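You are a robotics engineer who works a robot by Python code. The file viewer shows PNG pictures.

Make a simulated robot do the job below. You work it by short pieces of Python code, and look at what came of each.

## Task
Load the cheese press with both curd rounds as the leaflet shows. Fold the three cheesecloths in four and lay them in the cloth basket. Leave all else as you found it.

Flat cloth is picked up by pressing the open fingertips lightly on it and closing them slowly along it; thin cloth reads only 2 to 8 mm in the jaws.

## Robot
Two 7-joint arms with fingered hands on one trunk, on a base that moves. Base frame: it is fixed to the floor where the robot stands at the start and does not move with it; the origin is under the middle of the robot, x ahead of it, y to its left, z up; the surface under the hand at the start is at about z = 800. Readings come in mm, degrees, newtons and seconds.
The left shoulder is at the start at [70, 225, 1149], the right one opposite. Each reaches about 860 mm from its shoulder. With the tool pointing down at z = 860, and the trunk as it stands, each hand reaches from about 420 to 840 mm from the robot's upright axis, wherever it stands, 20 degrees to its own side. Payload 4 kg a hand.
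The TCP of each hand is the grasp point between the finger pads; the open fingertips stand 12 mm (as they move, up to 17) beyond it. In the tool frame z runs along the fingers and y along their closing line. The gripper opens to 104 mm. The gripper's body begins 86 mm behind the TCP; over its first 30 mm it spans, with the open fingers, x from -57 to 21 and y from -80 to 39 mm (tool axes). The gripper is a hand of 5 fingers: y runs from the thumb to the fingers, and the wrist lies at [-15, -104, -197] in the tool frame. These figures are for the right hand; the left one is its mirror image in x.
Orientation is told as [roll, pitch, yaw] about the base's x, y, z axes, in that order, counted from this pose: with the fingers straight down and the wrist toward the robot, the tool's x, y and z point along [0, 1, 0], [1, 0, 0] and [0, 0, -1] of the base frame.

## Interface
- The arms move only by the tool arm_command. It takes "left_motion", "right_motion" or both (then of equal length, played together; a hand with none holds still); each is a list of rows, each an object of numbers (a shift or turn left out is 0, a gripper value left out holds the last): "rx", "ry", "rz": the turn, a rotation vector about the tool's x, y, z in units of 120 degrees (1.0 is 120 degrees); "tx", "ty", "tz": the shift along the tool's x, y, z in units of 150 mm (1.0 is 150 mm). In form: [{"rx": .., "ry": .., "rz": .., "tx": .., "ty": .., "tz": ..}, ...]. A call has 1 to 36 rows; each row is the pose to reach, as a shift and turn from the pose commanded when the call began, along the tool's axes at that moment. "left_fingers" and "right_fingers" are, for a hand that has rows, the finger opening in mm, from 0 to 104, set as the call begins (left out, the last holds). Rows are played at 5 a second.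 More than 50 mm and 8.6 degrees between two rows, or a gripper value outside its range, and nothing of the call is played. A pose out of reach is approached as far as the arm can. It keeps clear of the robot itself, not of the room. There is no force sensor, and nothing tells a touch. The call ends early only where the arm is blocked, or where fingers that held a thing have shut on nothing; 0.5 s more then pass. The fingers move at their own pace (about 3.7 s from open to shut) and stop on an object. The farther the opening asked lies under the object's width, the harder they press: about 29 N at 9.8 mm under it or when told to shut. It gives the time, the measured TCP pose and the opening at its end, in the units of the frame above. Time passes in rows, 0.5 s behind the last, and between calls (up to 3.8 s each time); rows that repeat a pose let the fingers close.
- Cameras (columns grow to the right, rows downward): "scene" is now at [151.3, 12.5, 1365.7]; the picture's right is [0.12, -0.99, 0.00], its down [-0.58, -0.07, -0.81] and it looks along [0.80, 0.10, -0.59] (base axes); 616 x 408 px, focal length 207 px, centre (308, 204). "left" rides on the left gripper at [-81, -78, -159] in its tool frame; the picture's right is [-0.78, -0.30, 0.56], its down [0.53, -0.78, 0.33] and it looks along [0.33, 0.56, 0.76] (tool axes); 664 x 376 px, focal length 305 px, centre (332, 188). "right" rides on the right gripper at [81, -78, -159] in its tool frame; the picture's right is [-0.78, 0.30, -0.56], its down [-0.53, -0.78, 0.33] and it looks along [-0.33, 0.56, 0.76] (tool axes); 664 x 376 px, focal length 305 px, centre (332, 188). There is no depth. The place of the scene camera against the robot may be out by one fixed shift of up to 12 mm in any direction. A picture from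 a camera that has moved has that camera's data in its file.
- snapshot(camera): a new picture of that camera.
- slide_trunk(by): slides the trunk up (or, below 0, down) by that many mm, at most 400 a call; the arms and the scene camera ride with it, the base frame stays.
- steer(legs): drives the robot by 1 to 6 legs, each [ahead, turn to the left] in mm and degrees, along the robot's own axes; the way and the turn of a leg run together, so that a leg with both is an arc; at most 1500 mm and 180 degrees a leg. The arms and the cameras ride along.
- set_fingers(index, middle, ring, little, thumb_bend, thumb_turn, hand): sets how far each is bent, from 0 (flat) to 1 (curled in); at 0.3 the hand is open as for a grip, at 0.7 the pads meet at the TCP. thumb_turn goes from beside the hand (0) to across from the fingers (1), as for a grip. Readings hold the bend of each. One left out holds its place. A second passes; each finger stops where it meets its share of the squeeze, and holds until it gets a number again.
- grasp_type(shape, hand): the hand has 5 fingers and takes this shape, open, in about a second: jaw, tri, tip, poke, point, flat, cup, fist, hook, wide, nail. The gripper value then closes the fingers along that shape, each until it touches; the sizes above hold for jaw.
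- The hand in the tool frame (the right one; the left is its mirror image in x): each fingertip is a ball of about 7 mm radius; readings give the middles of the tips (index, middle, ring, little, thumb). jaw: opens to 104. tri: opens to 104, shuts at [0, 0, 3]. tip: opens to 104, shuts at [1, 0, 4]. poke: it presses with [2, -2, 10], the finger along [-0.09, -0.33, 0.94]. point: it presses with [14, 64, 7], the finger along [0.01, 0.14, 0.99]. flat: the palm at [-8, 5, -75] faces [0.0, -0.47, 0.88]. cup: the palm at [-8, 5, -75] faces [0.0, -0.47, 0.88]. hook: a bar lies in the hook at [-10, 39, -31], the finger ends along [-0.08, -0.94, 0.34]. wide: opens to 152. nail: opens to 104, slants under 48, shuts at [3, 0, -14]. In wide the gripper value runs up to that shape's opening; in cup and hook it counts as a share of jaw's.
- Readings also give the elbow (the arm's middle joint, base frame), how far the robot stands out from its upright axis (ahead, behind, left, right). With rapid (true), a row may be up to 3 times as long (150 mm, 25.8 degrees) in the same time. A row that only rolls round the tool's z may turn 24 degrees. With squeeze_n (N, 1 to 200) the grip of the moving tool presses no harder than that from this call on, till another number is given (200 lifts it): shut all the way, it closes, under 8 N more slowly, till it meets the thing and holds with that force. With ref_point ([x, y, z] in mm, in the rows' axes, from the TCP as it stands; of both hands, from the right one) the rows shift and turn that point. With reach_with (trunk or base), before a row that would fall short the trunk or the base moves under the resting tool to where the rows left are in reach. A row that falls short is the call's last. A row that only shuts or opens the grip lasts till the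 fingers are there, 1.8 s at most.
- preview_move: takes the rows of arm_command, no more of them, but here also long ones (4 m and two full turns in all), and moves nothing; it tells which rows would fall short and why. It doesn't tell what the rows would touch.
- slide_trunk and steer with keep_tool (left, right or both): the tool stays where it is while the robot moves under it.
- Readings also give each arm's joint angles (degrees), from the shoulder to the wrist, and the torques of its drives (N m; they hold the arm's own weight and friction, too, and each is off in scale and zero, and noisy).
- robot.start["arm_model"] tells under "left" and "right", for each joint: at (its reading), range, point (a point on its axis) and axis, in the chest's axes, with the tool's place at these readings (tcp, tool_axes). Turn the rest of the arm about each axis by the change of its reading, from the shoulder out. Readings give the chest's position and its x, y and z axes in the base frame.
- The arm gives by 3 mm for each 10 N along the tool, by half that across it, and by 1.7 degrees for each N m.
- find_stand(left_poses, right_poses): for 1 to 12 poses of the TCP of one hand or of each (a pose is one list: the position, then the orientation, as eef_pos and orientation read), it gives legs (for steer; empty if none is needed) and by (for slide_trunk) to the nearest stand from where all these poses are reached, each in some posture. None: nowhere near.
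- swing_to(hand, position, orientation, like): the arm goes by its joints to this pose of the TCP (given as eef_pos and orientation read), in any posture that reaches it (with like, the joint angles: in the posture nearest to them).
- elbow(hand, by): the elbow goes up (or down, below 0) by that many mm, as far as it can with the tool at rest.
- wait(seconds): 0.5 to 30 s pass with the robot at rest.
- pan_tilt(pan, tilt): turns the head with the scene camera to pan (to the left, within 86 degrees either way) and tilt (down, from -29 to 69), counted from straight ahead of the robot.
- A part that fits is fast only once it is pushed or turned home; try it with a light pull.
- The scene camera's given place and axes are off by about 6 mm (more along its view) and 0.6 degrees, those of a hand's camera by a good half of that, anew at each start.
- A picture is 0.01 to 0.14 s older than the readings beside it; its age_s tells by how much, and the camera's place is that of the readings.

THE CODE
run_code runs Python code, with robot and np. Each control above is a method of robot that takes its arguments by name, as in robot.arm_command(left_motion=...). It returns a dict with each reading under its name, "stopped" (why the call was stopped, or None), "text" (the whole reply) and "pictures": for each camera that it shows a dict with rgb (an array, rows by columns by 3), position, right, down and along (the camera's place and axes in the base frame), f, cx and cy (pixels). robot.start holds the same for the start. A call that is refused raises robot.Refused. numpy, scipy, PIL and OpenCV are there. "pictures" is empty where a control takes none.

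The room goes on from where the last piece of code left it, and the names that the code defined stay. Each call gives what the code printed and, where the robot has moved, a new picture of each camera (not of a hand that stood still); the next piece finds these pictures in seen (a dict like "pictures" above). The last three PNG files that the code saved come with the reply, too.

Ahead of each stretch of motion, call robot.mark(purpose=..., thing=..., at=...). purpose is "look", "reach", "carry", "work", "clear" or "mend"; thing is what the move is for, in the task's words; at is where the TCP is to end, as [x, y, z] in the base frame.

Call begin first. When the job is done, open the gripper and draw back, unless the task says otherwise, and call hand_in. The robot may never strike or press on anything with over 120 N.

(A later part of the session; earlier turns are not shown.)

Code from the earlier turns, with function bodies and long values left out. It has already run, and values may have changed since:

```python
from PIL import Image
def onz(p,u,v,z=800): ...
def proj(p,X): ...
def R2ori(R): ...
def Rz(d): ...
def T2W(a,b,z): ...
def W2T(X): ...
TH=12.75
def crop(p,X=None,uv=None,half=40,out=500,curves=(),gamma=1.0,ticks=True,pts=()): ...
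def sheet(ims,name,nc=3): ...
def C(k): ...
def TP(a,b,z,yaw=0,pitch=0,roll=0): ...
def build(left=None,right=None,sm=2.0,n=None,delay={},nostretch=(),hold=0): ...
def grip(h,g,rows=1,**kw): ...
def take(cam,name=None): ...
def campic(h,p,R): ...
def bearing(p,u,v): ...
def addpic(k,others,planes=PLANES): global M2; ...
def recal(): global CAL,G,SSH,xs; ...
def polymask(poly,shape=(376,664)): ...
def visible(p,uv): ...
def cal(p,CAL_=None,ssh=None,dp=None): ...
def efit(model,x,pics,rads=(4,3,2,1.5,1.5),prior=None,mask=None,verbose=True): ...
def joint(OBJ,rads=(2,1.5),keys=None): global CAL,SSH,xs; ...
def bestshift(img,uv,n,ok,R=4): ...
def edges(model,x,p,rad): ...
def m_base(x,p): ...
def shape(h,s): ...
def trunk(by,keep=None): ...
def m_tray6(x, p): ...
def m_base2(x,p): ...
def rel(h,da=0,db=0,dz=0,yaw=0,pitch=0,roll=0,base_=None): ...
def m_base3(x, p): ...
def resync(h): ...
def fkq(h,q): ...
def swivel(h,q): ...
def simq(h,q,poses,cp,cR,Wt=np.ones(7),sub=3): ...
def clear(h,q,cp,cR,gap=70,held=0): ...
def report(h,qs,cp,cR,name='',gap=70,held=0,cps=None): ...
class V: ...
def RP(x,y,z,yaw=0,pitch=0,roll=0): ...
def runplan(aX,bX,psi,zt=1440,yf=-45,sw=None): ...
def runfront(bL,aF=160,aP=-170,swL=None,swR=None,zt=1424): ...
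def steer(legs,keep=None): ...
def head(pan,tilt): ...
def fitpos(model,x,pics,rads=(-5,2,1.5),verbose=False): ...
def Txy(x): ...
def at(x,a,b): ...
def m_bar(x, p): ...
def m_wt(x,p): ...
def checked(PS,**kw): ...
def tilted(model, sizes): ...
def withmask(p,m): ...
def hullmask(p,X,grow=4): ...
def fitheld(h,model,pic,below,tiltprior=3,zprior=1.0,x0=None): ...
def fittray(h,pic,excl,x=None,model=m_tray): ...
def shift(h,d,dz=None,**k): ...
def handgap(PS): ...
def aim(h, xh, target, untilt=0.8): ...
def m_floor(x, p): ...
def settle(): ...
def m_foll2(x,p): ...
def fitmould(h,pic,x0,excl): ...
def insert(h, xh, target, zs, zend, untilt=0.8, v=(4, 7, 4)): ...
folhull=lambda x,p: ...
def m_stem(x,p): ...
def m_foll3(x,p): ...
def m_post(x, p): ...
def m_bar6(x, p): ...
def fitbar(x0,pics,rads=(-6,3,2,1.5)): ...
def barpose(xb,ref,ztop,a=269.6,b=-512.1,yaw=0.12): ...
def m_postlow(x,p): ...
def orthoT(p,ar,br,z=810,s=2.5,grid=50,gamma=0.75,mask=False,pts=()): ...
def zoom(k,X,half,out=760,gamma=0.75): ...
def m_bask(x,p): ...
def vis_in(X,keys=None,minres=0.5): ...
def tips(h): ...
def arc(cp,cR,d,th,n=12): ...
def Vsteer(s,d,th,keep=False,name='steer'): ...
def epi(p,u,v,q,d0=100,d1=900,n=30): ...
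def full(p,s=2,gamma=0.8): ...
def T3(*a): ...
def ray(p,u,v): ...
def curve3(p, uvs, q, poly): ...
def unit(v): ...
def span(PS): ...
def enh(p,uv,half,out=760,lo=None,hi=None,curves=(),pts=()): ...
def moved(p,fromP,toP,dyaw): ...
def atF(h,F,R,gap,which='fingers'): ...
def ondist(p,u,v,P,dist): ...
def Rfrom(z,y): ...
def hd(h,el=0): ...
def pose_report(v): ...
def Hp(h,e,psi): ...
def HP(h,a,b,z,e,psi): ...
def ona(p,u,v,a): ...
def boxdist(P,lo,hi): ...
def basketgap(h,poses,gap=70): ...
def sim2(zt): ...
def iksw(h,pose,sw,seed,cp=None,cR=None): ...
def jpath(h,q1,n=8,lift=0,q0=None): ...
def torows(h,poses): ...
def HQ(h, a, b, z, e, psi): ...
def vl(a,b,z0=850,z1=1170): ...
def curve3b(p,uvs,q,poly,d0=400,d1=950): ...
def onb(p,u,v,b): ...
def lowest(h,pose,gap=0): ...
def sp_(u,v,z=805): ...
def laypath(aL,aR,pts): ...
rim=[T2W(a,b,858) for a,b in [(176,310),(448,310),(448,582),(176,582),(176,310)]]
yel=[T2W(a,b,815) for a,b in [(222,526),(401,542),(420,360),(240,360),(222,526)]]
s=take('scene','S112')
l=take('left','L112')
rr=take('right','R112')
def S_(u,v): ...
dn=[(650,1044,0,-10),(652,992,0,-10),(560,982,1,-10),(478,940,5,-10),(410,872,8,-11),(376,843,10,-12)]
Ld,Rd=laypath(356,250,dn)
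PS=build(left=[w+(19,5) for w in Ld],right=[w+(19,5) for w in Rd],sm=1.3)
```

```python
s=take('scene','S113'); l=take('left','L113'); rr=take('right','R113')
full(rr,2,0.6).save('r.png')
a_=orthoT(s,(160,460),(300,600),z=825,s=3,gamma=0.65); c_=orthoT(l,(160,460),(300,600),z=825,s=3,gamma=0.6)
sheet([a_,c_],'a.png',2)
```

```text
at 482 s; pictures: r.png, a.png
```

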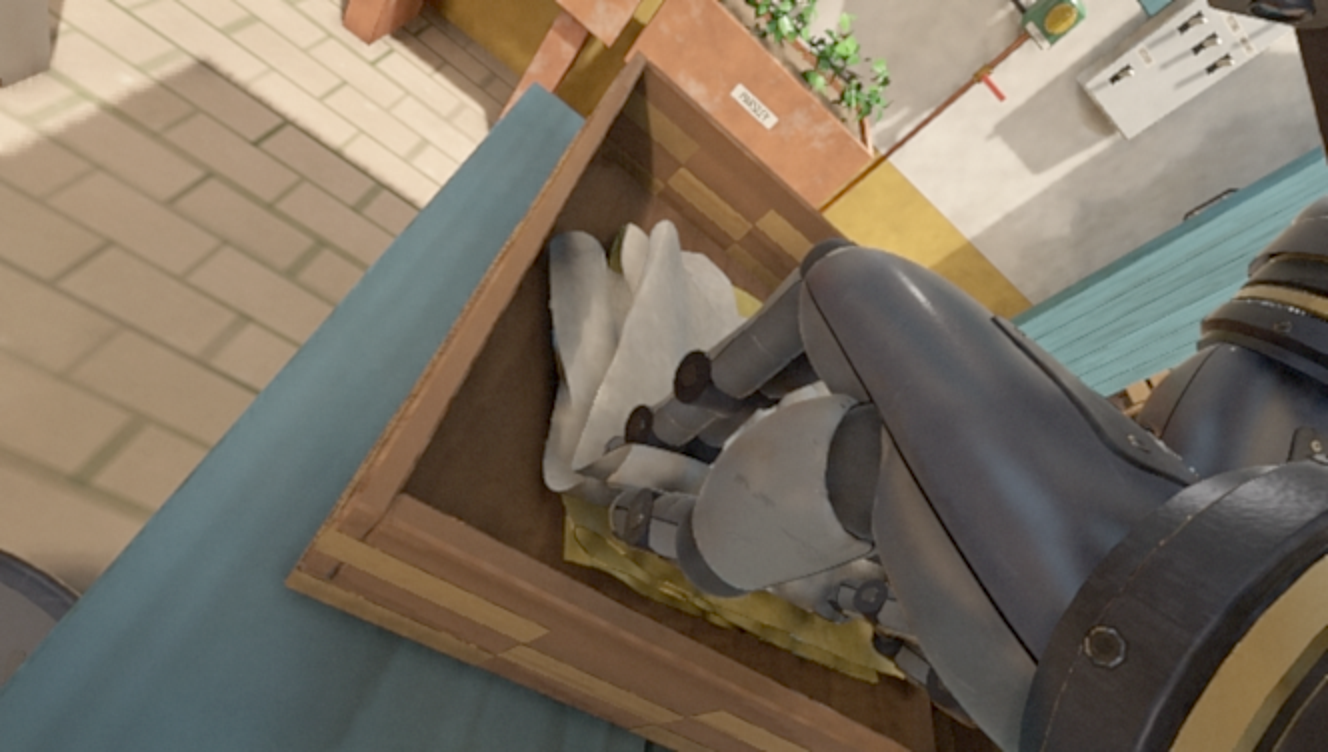

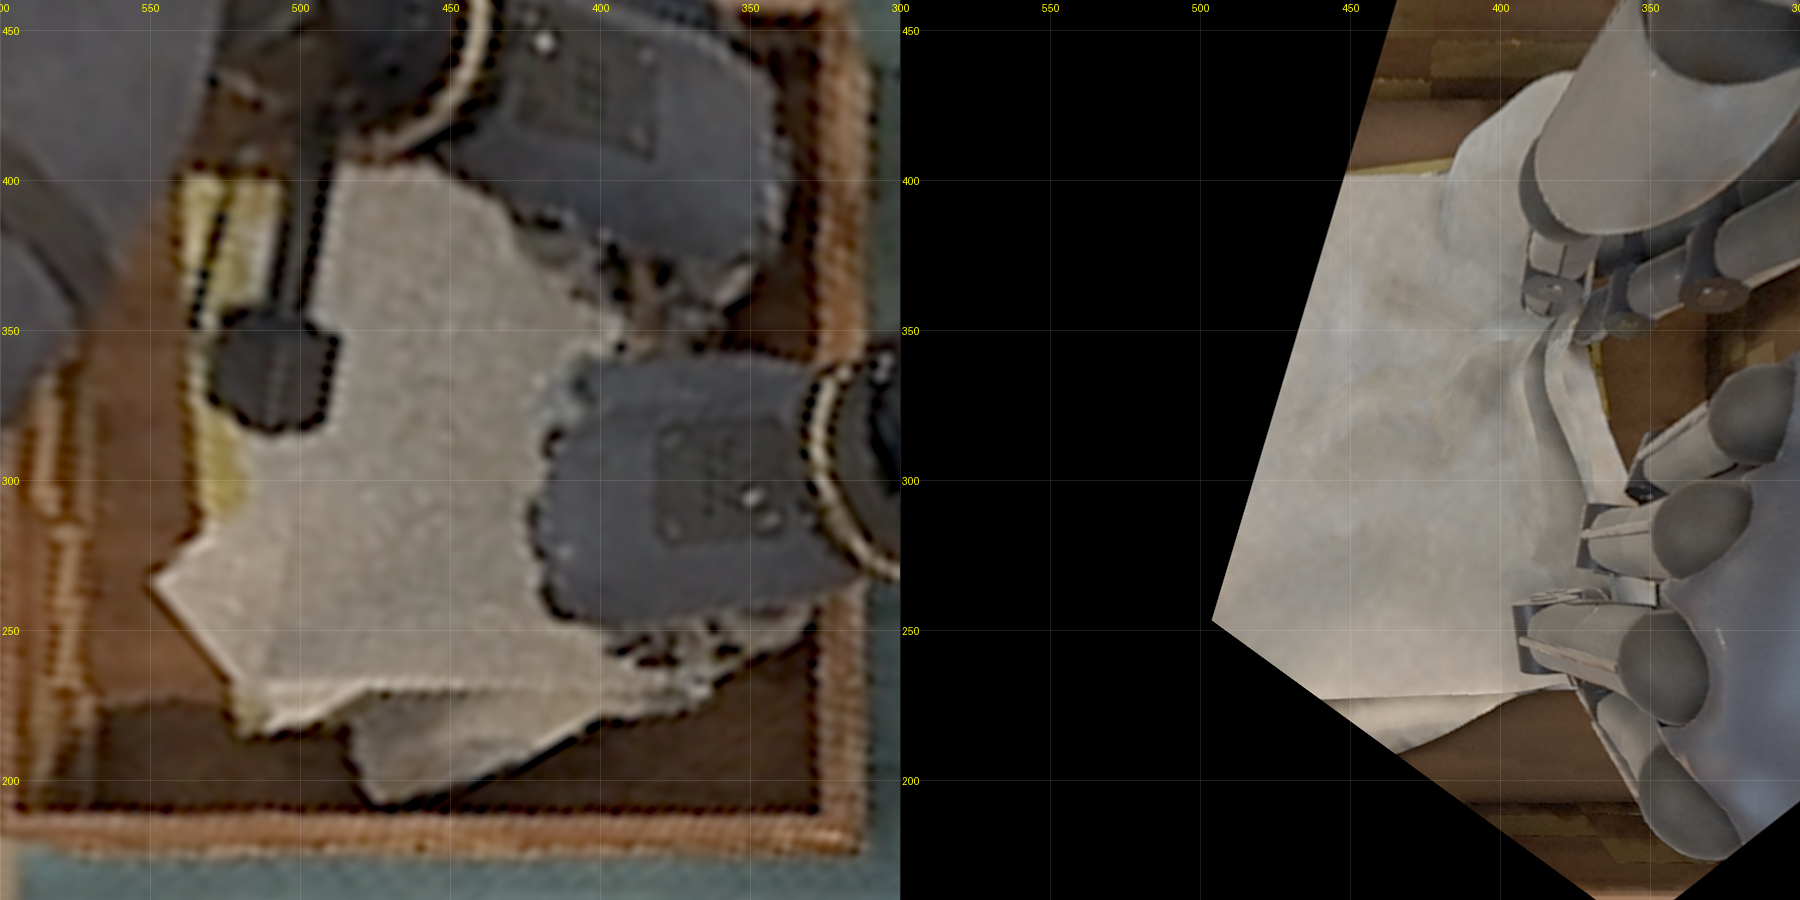

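```python
def stretch(p,box,s=5,lo=None,hi=None,blur=0.8):
    import cv2
    im=np.asarray(p['rgb']).astype('float32')[box[1]:box[3],box[0]:box[2]]
    im=cv2.GaussianBlur(im,(0,0),blur) if blur else im
    g=im.mean(2); lo=np.percentile(g,35) if lo is None else lo; hi=np.percentile(g,99.7) if hi is None else hi
    im=np.clip((im-lo)/(hi-lo),0,1)*255
    return Image.fromarray(im.astype('uint8')).resize(((box[2]-box[0])*s,(box[3]-box[1])*s),Image.BICUBIC)
a_=stretch(C('R112'),(195,215,450,370),4,80,150); b_=stretch(C('R109'),(195,215,450,370),4,80,160); c_=stretch(C('R110'),(195,215,450,370),4,70,150)
d_=stretch(C('L112'),(340,200,595,355),4,70,150)
sheet([a_,b_,c_,d_],'a.png',2)
e_=stretch(C('S112'),(210,220,270,280),14,90,190,0.5); f_=stretch(C('R113'),(262,100,382,220),7,30,140,0.6)
sheet([e_,f_],'b.png',2)
```

```text
at 482 s; pictures: b.png
```

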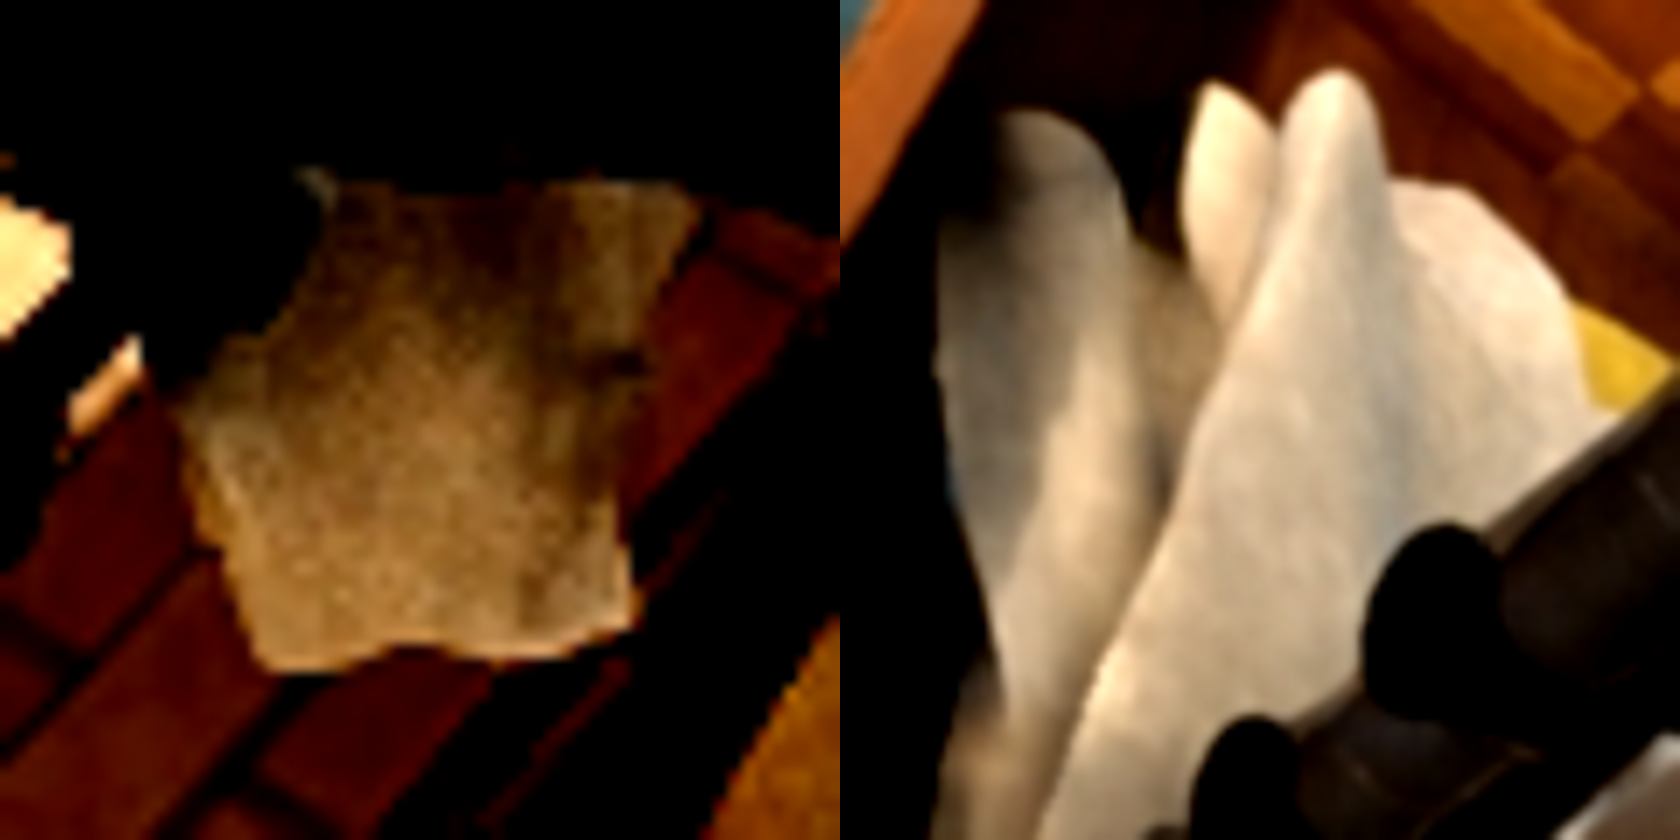

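View a.png

```text
The path a.png is not an absolute path, it should start with `/`. Maybe you meant /a.png?
```

```python
a_=stretch(C('R112'),(195,215,450,370),3,60,160); b_=stretch(C('R109'),(195,215,450,370),3,60,170); c_=stretch(C('R110'),(195,215,450,370),3,60,160)
d_=stretch(C('L112'),(340,200,595,355),3,60,160)
sheet([a_,b_,c_,d_],'c.png',2)
```

```text
at 482 s; pictures: c.png
```

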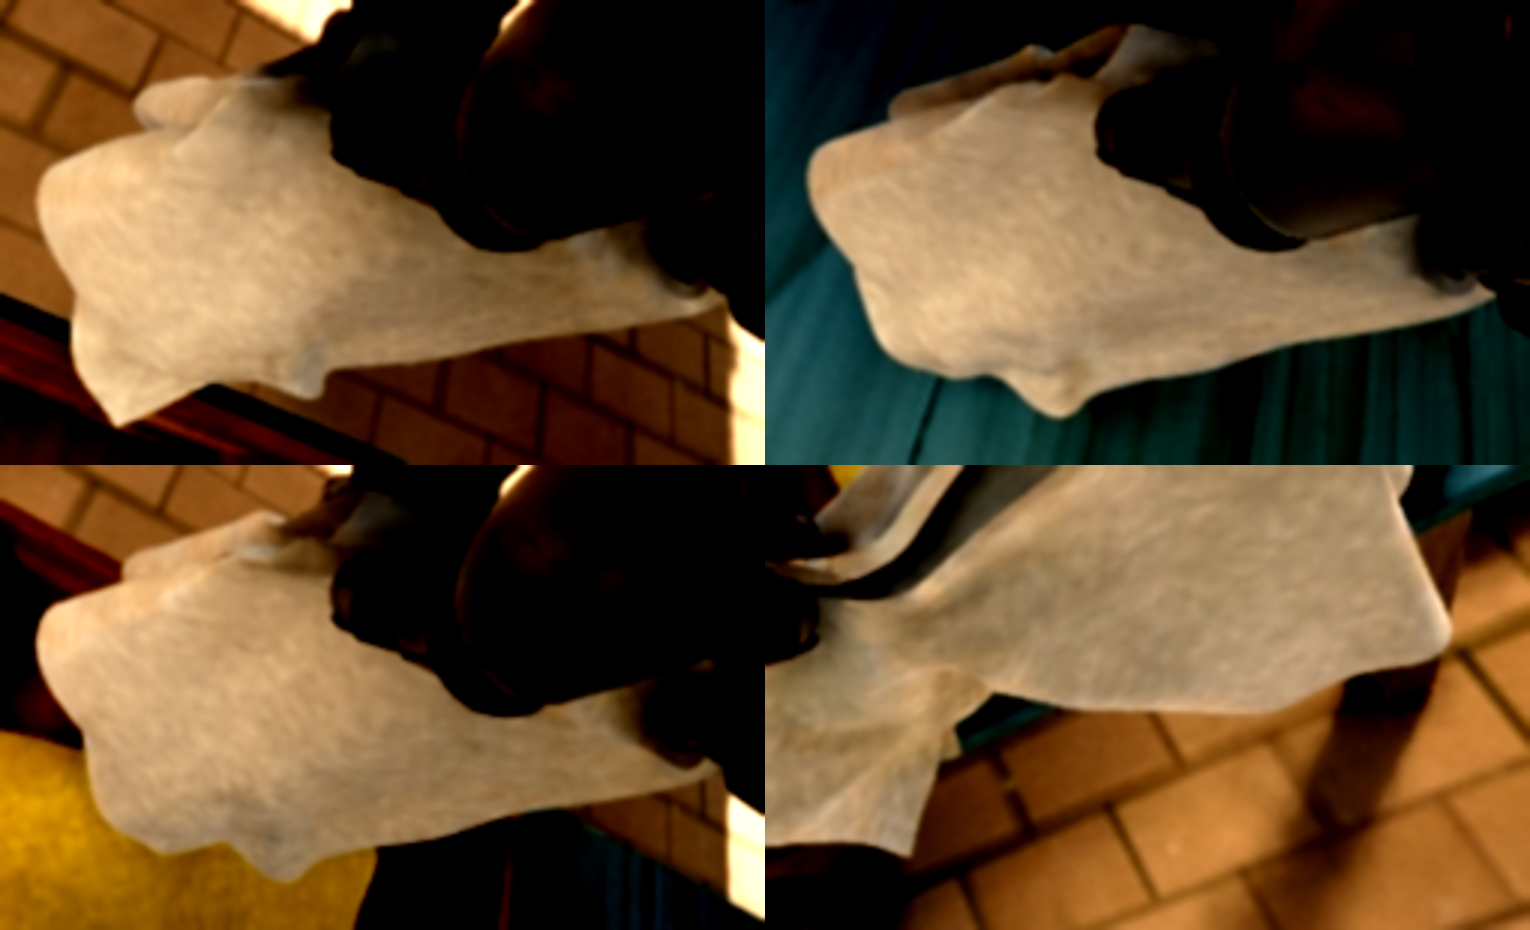

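```python
up=[(410,900,7,-12),(440,985,2,-10),(440,1075,-3,-14)]
Lu,Ru=laypath(356,250,up)
for h,w in(('left',Lu),('right',Ru)):
    v=V(h); v.go(w,h+' up'); v.steer(-130,-32); print(np.round(R2ori(Rz(-TH)@v.pose()[1])))
    if h=='left':
        v.go([TP(335,150,1180,yaw=-100,pitch=-15),TP(340,130,1320,yaw=-85,pitch=-30)],'high'); pose_report(v)
    else:
        v.go([TP(229,165,1180,yaw=80,pitch=-20)],'high'); pose_report(v)
```

```text
left up (8)  arm leaf 584 post 761 | hand leaf 478 post 668 wall 538 | marg 30 J6 | L 491-548 | sw 64..66 end 64 [ 60  29 -64  87 101 -84 -69]
steer        arm leaf 436 post 622 | hand leaf 323 post 458 wall 502 | marg 30 J6 | L 491-491 | sw 64 [ 60  29 -64  87 101 -84 -69] axis [-148.  125.] tcp [ 325.  165. 1075.]
[   0.   -3. -122.]
high (9)     arm leaf 442 post 628 | hand leaf 324 post 461 wall 512 | marg 31 J6 | L 417-488 | sw 56..64 end 56 [ 66  38 -45 106 106 -61 -26]
      elbow [ 183.  534. 1276.] wrist [ 338.  320. 1439.]
right up (8) arm leaf 165 post 280 | hand leaf 406 post 535 wall 644 | marg 20 J4 | L 337-435 | sw 61..64 end 64 [ 54  24 -82 124  27 -60  41]
steer        arm leaf 185 post 194 | hand leaf 425 post 457 wall 636 | marg 20 J4 | L 337-337 | sw 64 [ 54  24 -82 124  27 -60  41] axis [-148.  125.] tcp [ 233.  218. 1075.]
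[ -0. -14.  58.]
high (5)     arm leaf 341 post 197 | hand leaf 407 post 434 wall 657 | marg 15 J4 | L 316-332 | sw 66..79 end 79 [ 73  40 -80 128  73 -40   7]
      elbow [ 165. -306. 1296.] wrist [ 215.   -1. 1330.]
at 482 s; pictures: none, as the robot has not moved
```

```python
robot.mark(purpose='mend',thing='white cheesecloth: inner layer slipped from the far pinch, take it back to fold anew',at=[float(x) for x in T2W(325,165,1075)])
PS=build(left=[w+(26,5) for w in Lu],right=[w+(26,5) for w in Ru],sm=2)
print(span(PS),handgap(PS))
r_=checked(PS,pr=False)
steer([[-130,-32]]); settle()
```

```text
[106. 106. 106. 106. 106. 106. 106. 106. 106. 106. 106. 106.] 21.02230816302699
left(12)     arm leaf 580 post 757 | hand leaf 474 post 665 wall 538 | marg 30 J6 | L 491-550 | sw 64..66 end 64 [ 60  29 -64  87 101 -84 -69]
right(12)    arm leaf 165 post 277 | hand leaf 402 post 532 wall 644 | marg 20 J4 | L 337-437 | sw 61..64 end 64 [ 54  24 -82 124  27 -60  41]
t 487.1 chest [-169.6, 89.9, 1371.4] hd 12.15
left T [ 326.9  171.3 1075.4] oriT [  -0.1   -3.  -121.2] err [0. 0. 0.] gap 0.0 q [ 60  29 -64  87 101 -84 -70] elbT [ 192  491 1232]
right T [ 234.7  223.  1075.2] oriT [  0.  -14.   58.8] err [0. 0. 0.] gap 0.0 q [ 55  24 -83 124  27 -60  41] elbT [ 175 -219 1195]
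axis T [-145.6  125.1 1371.4] hdT -0.60 [-169.1, 91.0, 11.8]
left settled by [ 0.8  0.4 -0.6]; right settled by [ 1.   0.8 -0.6]; 
at 487 s; pictures: scene, right, left
```

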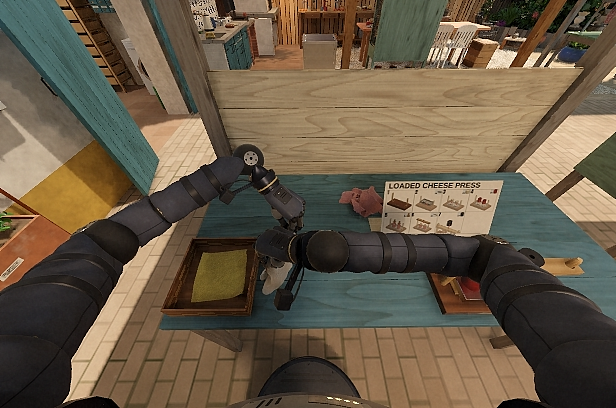

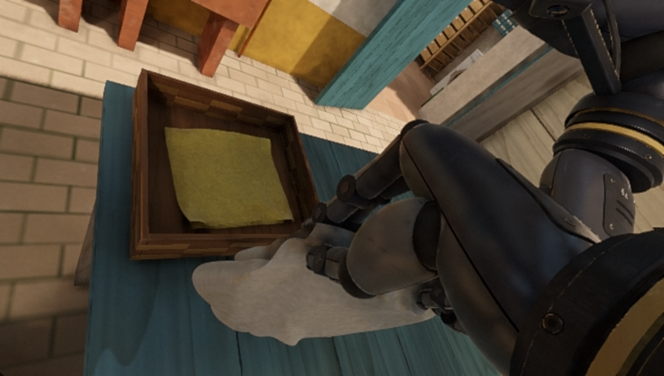

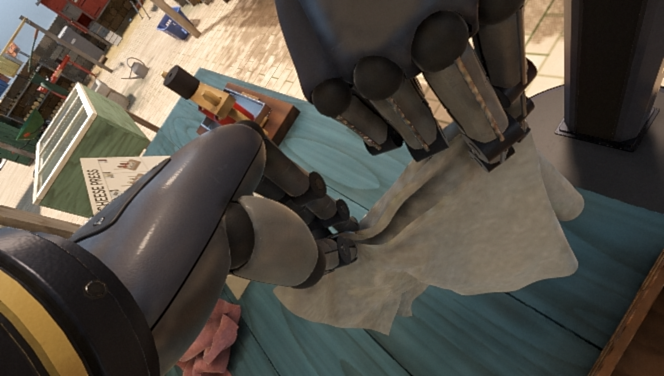

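```python
s=take('scene','S114'); l=take('left','L114'); rr=take('right','R114')
a_=stretch(l,(260,150,600,360),4,40,170); b_=stretch(rr,(180,205,520,376),4,30,150)
a_.save('a1.png'); b_.save('a2.png')
full(s,12,0.7).crop((245*12,215*12,325*12,305*12)).save('a3.png')
for uv in [(390,335),(410,313),(426,287),(578,272),(583,205)]:
    print(uv,[W2T(onz(l,*uv,z)).round() for z in (960,935,910,885)])
```

```text
(390, 335) [array([383., 189., 960.]), array([390., 180., 935.]), array([397., 171., 910.]), array([404., 162., 885.])]
(410, 313) [array([357., 194., 960.]), array([362., 185., 935.]), array([367., 177., 910.]), array([371., 168., 885.])]
(426, 287) [array([331., 194., 960.]), array([333., 185., 935.]), array([335., 177., 910.]), array([338., 168., 885.])]
(578, 272) [array([262., 276., 960.]), array([258., 274., 935.]), array([254., 273., 910.]), array([249., 272., 885.])]
(583, 205) [array([216., 259., 960.]), array([208., 256., 935.]), array([199., 253., 910.]), array([191., 250., 885.])]
at 488 s; pictures: a1.png, a2.png, a3.png
```

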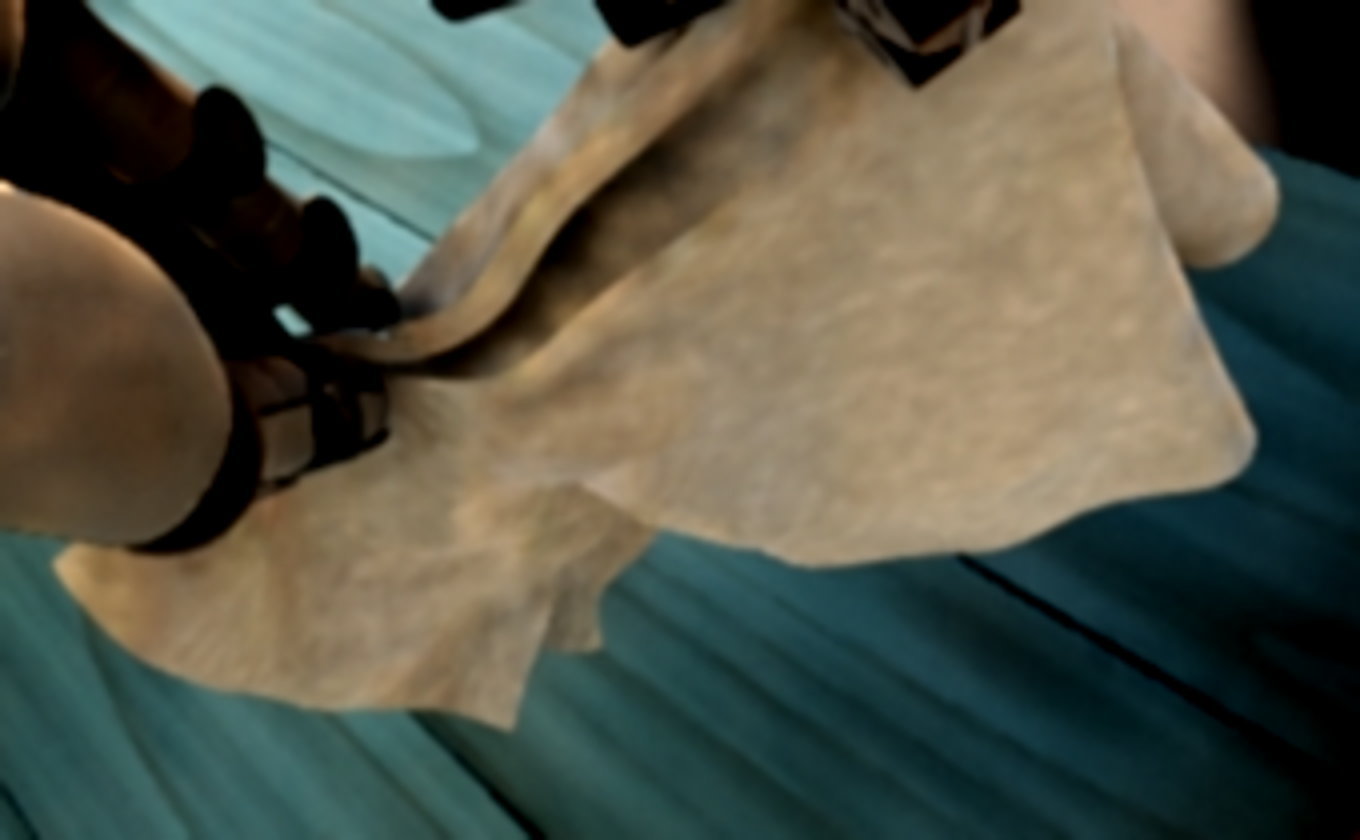

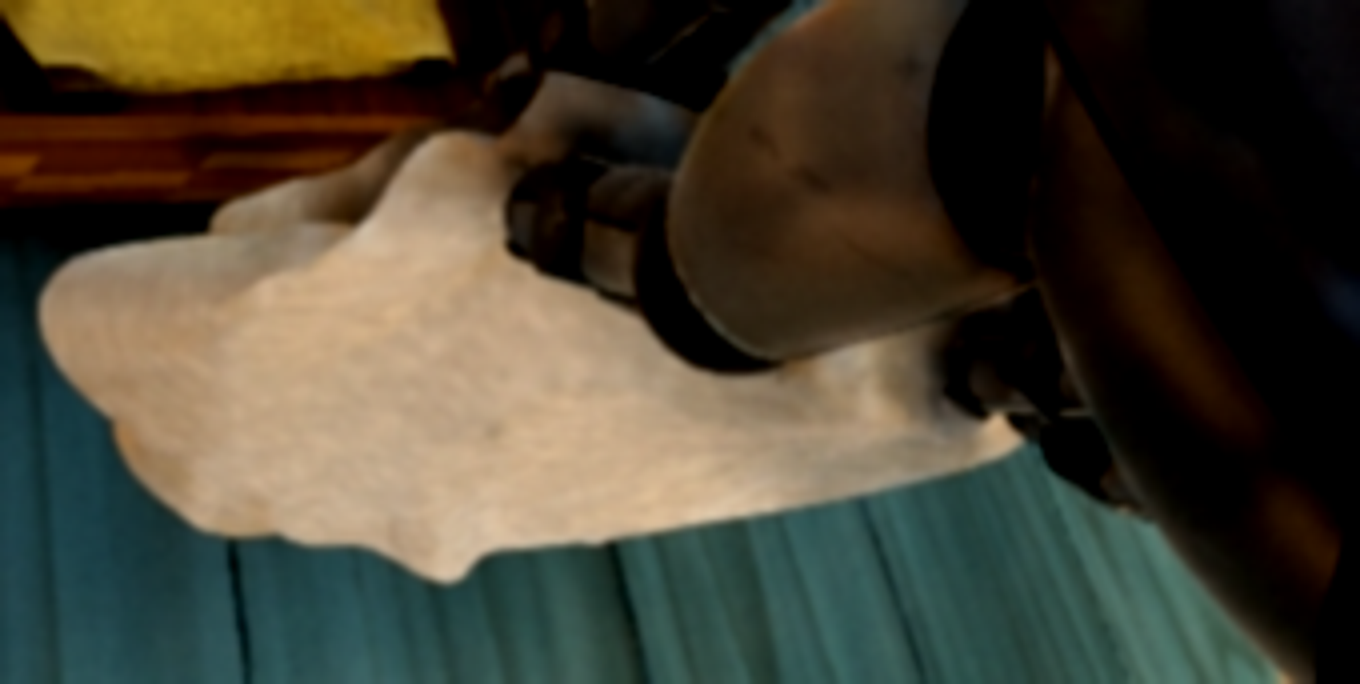

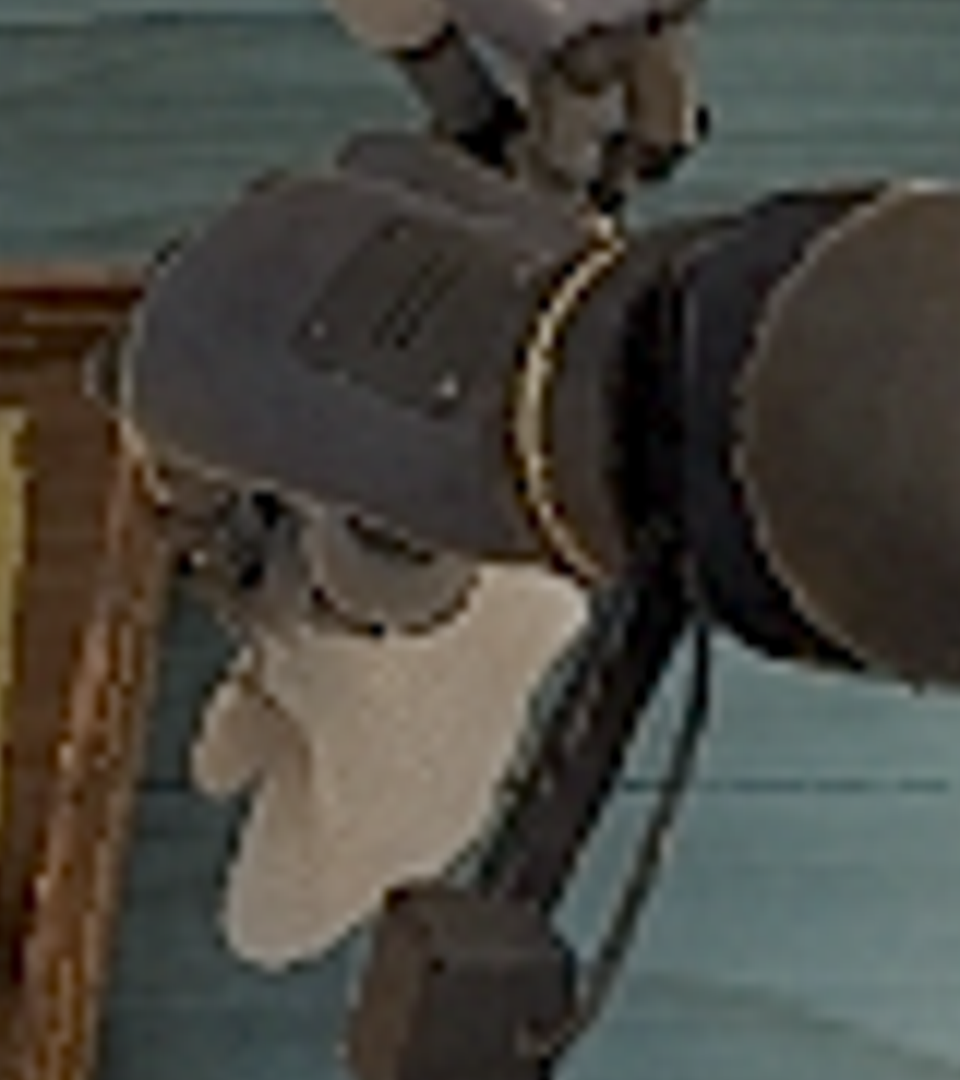

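```python
ims=[orthoT(C(k),(150,420),(-120,320),z=806,s=1.9,gamma=0.6) for k in ('L107','R107','L108','R108','S108','S106')]
sheet(ims,'a1.png',2)
```

```text
at 488 s; pictures: a1.png
```

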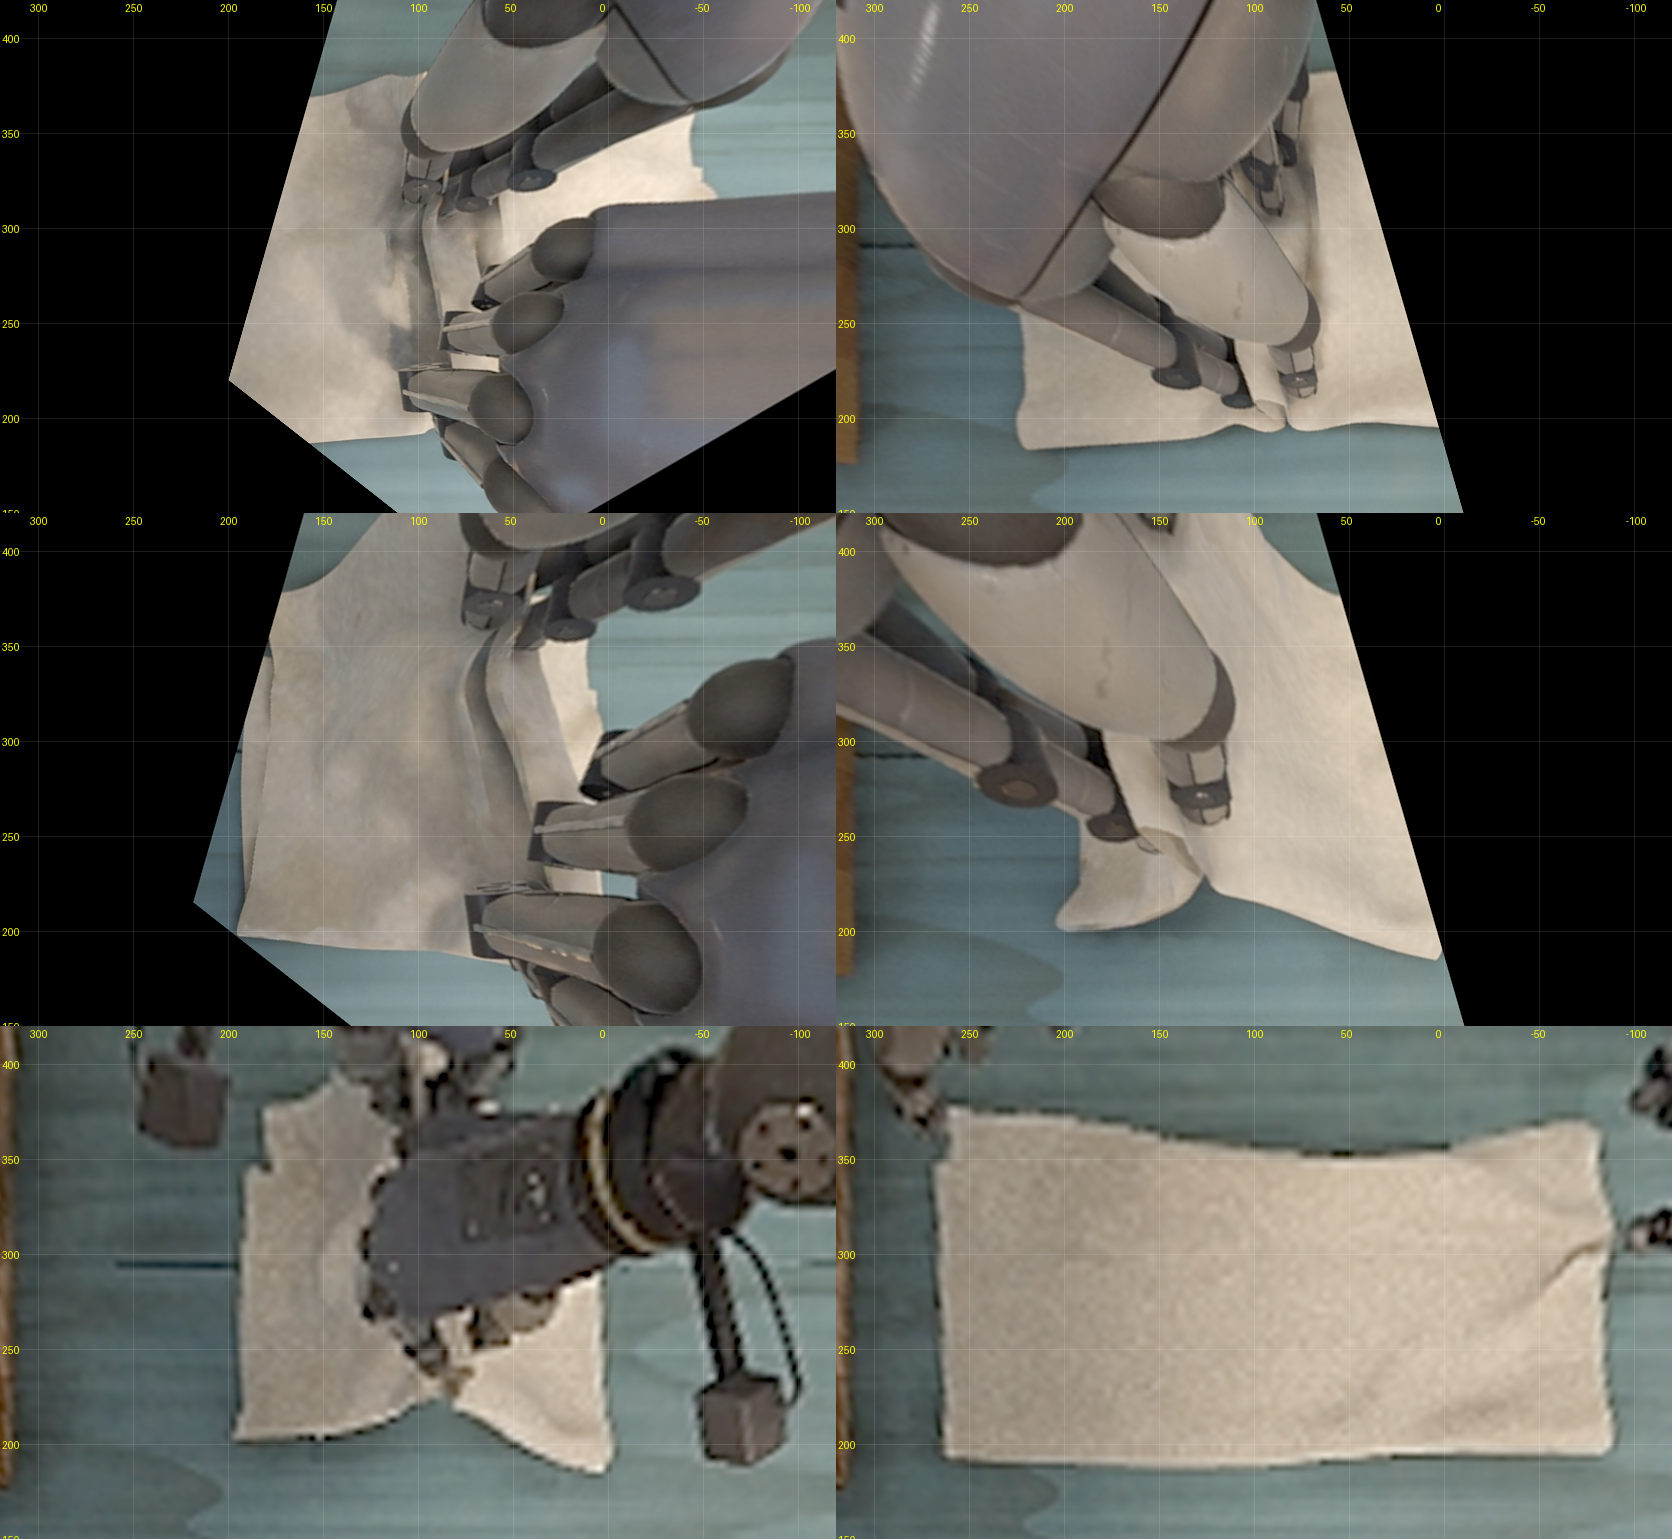

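```python
s3=C('S113'); r3=C('R113')
P_={'point':(265,548),'p2':(218,510),'topcorner':(232,510),'loop':(191,476),'p3':(282,532)}
cur=[]
for k,(a,b) in P_.items():
    uv=proj(s3,T2W(a,b,825)); cur.append([onz(s3,*uv,z) for z in (808,825,845,860)])
im=crop(r3,uv=(325,150),half=60,out=1000,curves=cur,gamma=0.6,pts=[c[1] for c in cur]); 
im2=crop(s3,uv=(275,285),half=35,out=1000,gamma=0.7,pts=[c[1] for c in cur])
sheet([im,im2],'a1.png',2)
```

```text
at 488 s; pictures: a1.png
```

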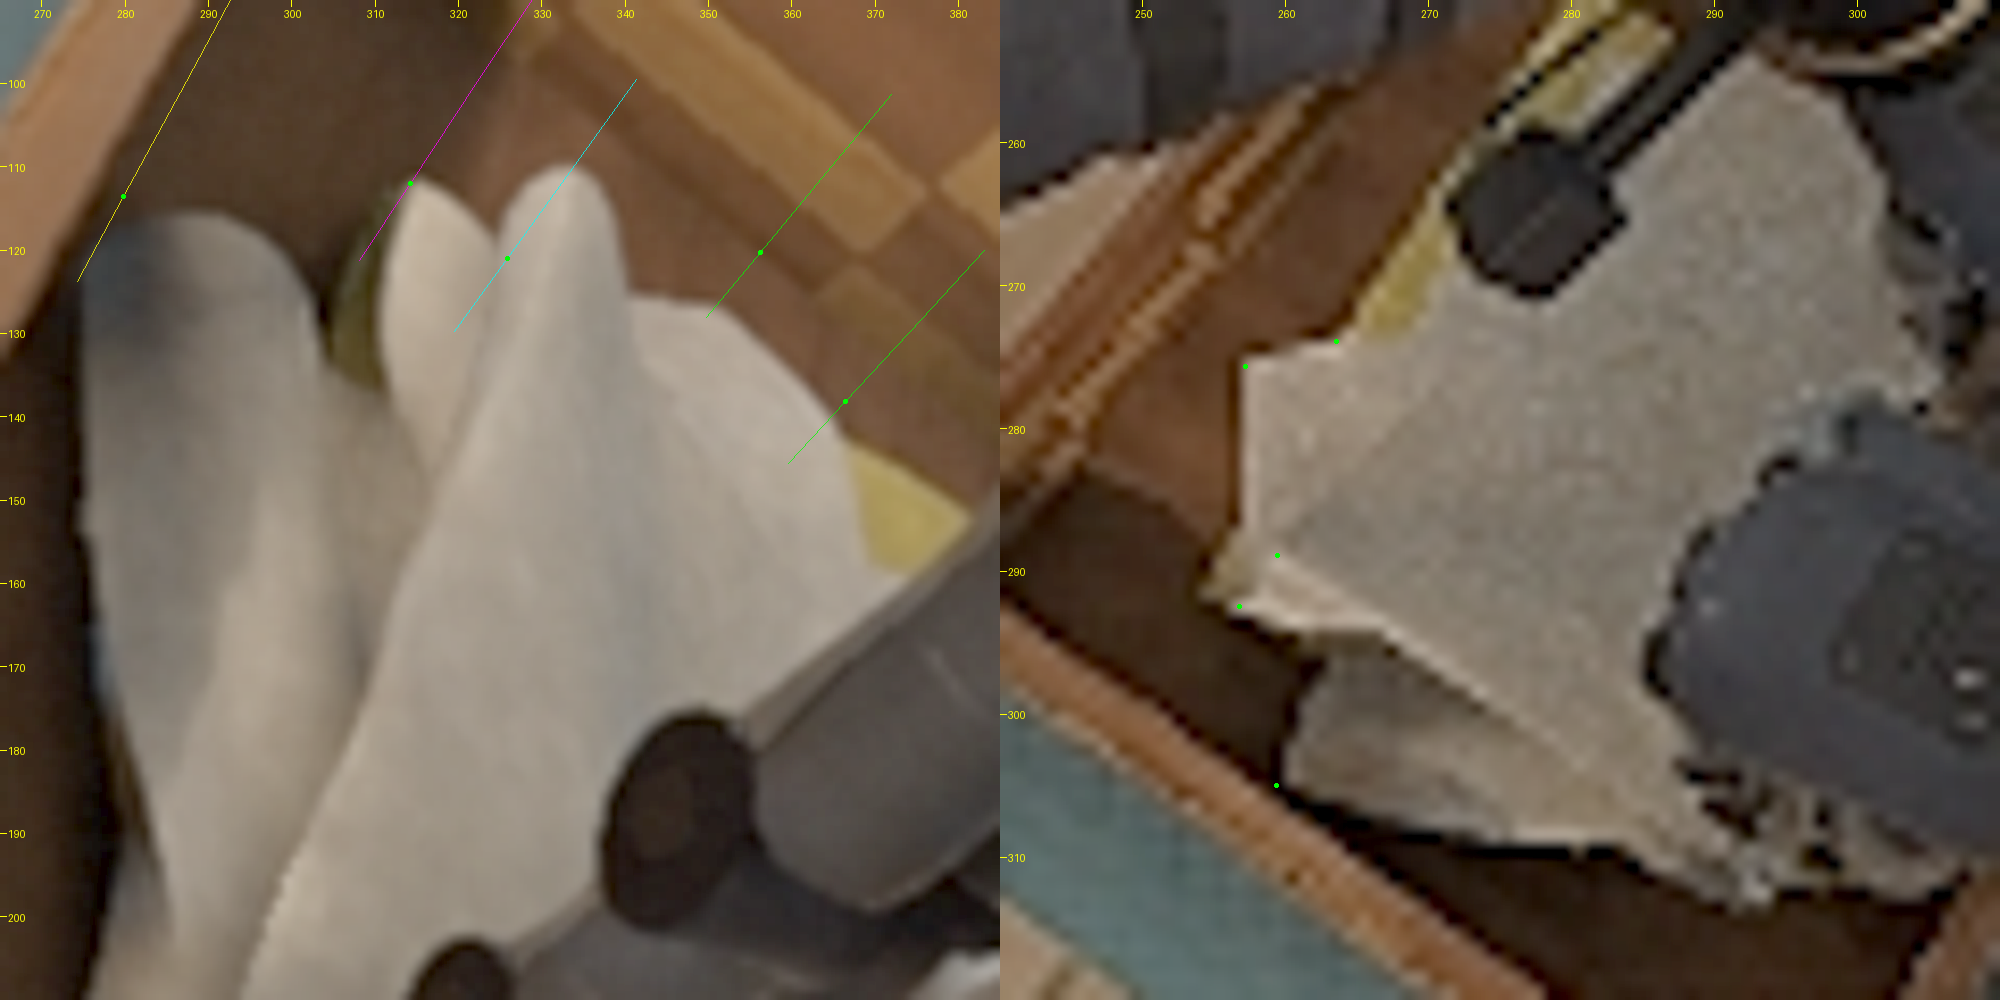

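```python
Lw=[TP(335,150,1180,yaw=-105,pitch=-15)+(26,6),TP(345,135,1320,yaw=-95,pitch=-30)+(26,6)]
for cand in [TP(235,-70,1130,yaw=5,pitch=0,roll=65),TP(235,-60,1150,yaw=15,pitch=0,roll=55),TP(240,-50,1150,yaw=20,pitch=-10,roll=50)]:
    cp_=campic('right',*cand); print([proj(cp_,T2W(*x)).round() for x in [(345,135,1320),(390,110,1150),(345,135,980),(280,100,1000)]])
    v=V('right'); v.go([TP(215,190,1110,yaw=55,pitch=-14,roll=5),TP(215,70,1140,yaw=40,pitch=-10,roll=25),cand],'r'); pose_report(v)
v=V('left'); v.go(Lw,'l'); pose_report(v)
```

```text
[array([ 70., -16.]), array([249., 106.]), array([295., 216.]), array([284., 250.])]
r (13)       arm leaf 334 post 193 | hand leaf 238 post 198 wall 654 | marg -24 J5 | L 266-327 | sw 65..109 end 109 [ 13  89 -50 126 189 -15 -54]
      elbow [ -64. -430. 1354.] wrist [ 147. -264. 1200.]
[array([126., -78.]), array([283.,  84.]), array([302., 196.]), array([288., 231.])]
r (12)       arm leaf 334 post 193 | hand leaf 248 post 232 wall 649 | marg 5 J4 | L 266-328 | sw 65..101 end 101 [ 41  88 -66 127 134 -22  -2]
      elbow [ -55. -430. 1353.] wrist [ 178. -251. 1251.]
[array([199., -75.]), array([308., 101.]), array([302., 216.]), array([283., 247.])]
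r (10)       arm leaf 334 post 193 | hand leaf 250 post 234 wall 639 | marg 5 J4 | L 266-327 | sw 65..99 end 99 [ 38  86 -63 127 139 -19 -19]
      elbow [ -49. -429. 1345.] wrist [ 180. -243. 1245.]
l (12)       arm leaf 446 post 633 | hand leaf 327 post 466 wall 511 | marg 31 J6 | L 455-489 | sw 54..64 end 54 [ 68  34 -46  97 115 -69 -39]
      elbow [ 196.  517. 1278.] wrist [ 376.  322. 1439.]
at 488 s; pictures: none, as the robot has not moved
```

```python
for args in [(290,-30,1130,45,-15,35),(290,-40,1120,30,-10,45),(300,-30,1100,55,-30,25),(300,-40,1090,20,0,55),(300,-30,1090,70,-40,10)]:
    cand=TP(*args)
    cp_=campic('right',*cand); print(args,[tuple(proj(cp_,T2W(*x)).round().astype(int).tolist()) for x in [(345,135,1320),(390,110,1150),(345,135,980),(280,100,1000)]])
    v=V('right'); v.go([TP(225,200,1100,yaw=57,pitch=-14,roll=3),TP(235,80,1110,yaw=52,pitch=-14,roll=15),cand],'r'); pose_report(v)
```

```text
(290, -30, 1130, 45, -15, 35) [(308, -152), (352, 99), (298, 214), (259, 237)]
r (9)        arm leaf 281 post 195 | hand leaf 222 post 235 wall 581 | marg 11 J4 | L 293-394 | sw 65..87 end 87 [ 54  69 -69 111 127 -40 -26]
      elbow [  34. -403. 1296.] wrist [ 279. -218. 1251.]
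(290, -40, 1120, 30, -10, 45) [(176, -166), (303, 83), (286, 210), (254, 244)]
r (10)       arm leaf 289 post 195 | hand leaf 200 post 209 wall 584 | marg 11 J4 | L 293-386 | sw 65..91 end 91 [ 48  72 -68 113 129 -32 -16]
      elbow [  12. -410. 1299.] wrist [ 257. -233. 1229.]
(300, -30, 1100, 55, -30, 25) [(379, -112), (365, 113), (280, 227), (235, 234)]
r (9)        arm leaf 254 post 182 | hand leaf 211 post 182 wall 579 | marg 11 J4 | L 293-417 | sw 65..88 end 86 [ 41  66 -62 106 141 -38 -62]
      elbow [  25. -397. 1266.] wrist [ 278. -230. 1197.]
(300, -40, 1090, 20, 0, 55) [(-32, -204), (242, 62), (276, 202), (249, 246)]
r (12)       arm leaf 266 post 175 | hand leaf 169 post 174 wall 580 | marg 11 J4 | L 293-406 | sw 65..91 end 91 [ 44  70 -68 109 130 -30  -5]
      elbow [  15. -405. 1281.] wrist [ 260. -236. 1191.]
(300, -30, 1090, 70, -40, 10) [(433, -40), (381, 142), (270, 238), (227, 228)]
r (10)       arm leaf 241 post 155 | hand leaf 217 post 155 wall 592 | marg 11 J4 | L 293-430 | sw 65..89 end 84 [ 33  64 -55 103 148 -43 -86]
      elbow [  16. -390. 1243.] wrist [ 277. -238. 1170.]
at 488 s; pictures: none, as the robot has not moved
```

```python
robot.mark(purpose='mend',thing='white cheesecloth: let it hang open from the left hand',at=[float(x) for x in T2W(345,135,1320)])
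Rw=[TP(225,205,1105,yaw=57,pitch=-14,roll=2)+(18,6),TP(228,80,1115,yaw=53,pitch=-15,roll=12)+(30,6),TP(295,-35,1100,yaw=50,pitch=-20,roll=25)+(30,6)]
PS=build(left=Lw,right=Rw,delay={'left':7,'right':4})
print(len(PS['left']),handgap(PS))
r_=checked(PS,rf=44)
```

```text
19 2.2787090218561055
left(19)     arm leaf 442 post 629 | hand leaf 326 post 465 wall 510 | marg 31 J6 | L 455-492 | sw 54..65 end 54 [ 68  34 -46  97 115 -69 -39]
right(19)    arm leaf 278 post 196 | hand leaf 214 post 214 wall 581 | marg 8 J4 | L 280-393 | sw 65..89 end 89 [ 51  69 -70 112 126 -34 -39]
t 493.6 chest [-168.9, 90.4, 1370.6] hd 12.13
left T [ 345.4  135.2 1320.2] oriT [ -0.2 -29.9 -94.9] err [0.4 0.2 0.2] gap 0.0 q [ 68  33 -45  97 115 -70 -38] elbT [ 198  516 1276]
right T [ 295.1  -35.7 1100.5] oriT [ 24.8 -20.1  50. ] err [ 0.1 -0.7  0.5] gap 44.8 q [ 51  70 -70 112 126 -34 -39] elbT [  28 -404 1292]
at 494 s; pictures: scene, right, left
```

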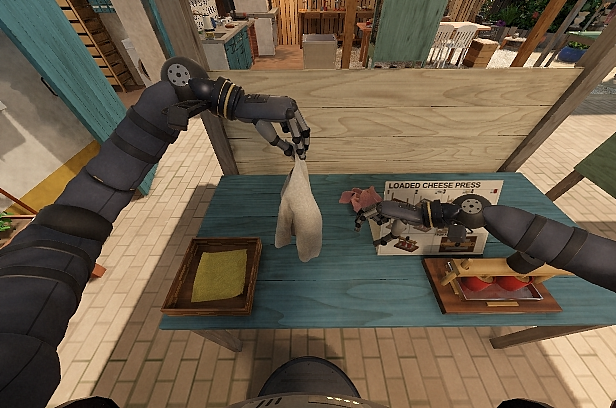

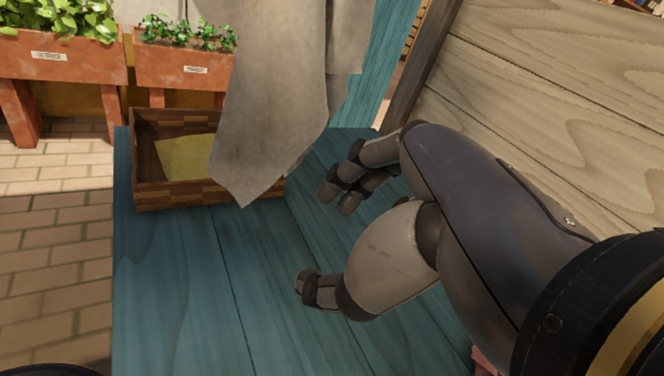

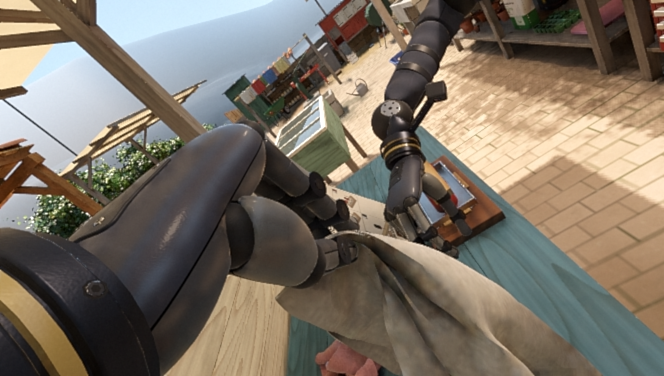

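```python
s=take('scene','S115'); l=take('left','L115'); rr=take('right','R115')
full(s,7,0.8).crop((240*7,130*7,380*7,290*7)).save('s.png'); full(l,2,0.7).save('l.png'); full(rr,2,0.7).save('r.png')
```

```text
at 496 s; pictures: s.png, l.png, r.png
```

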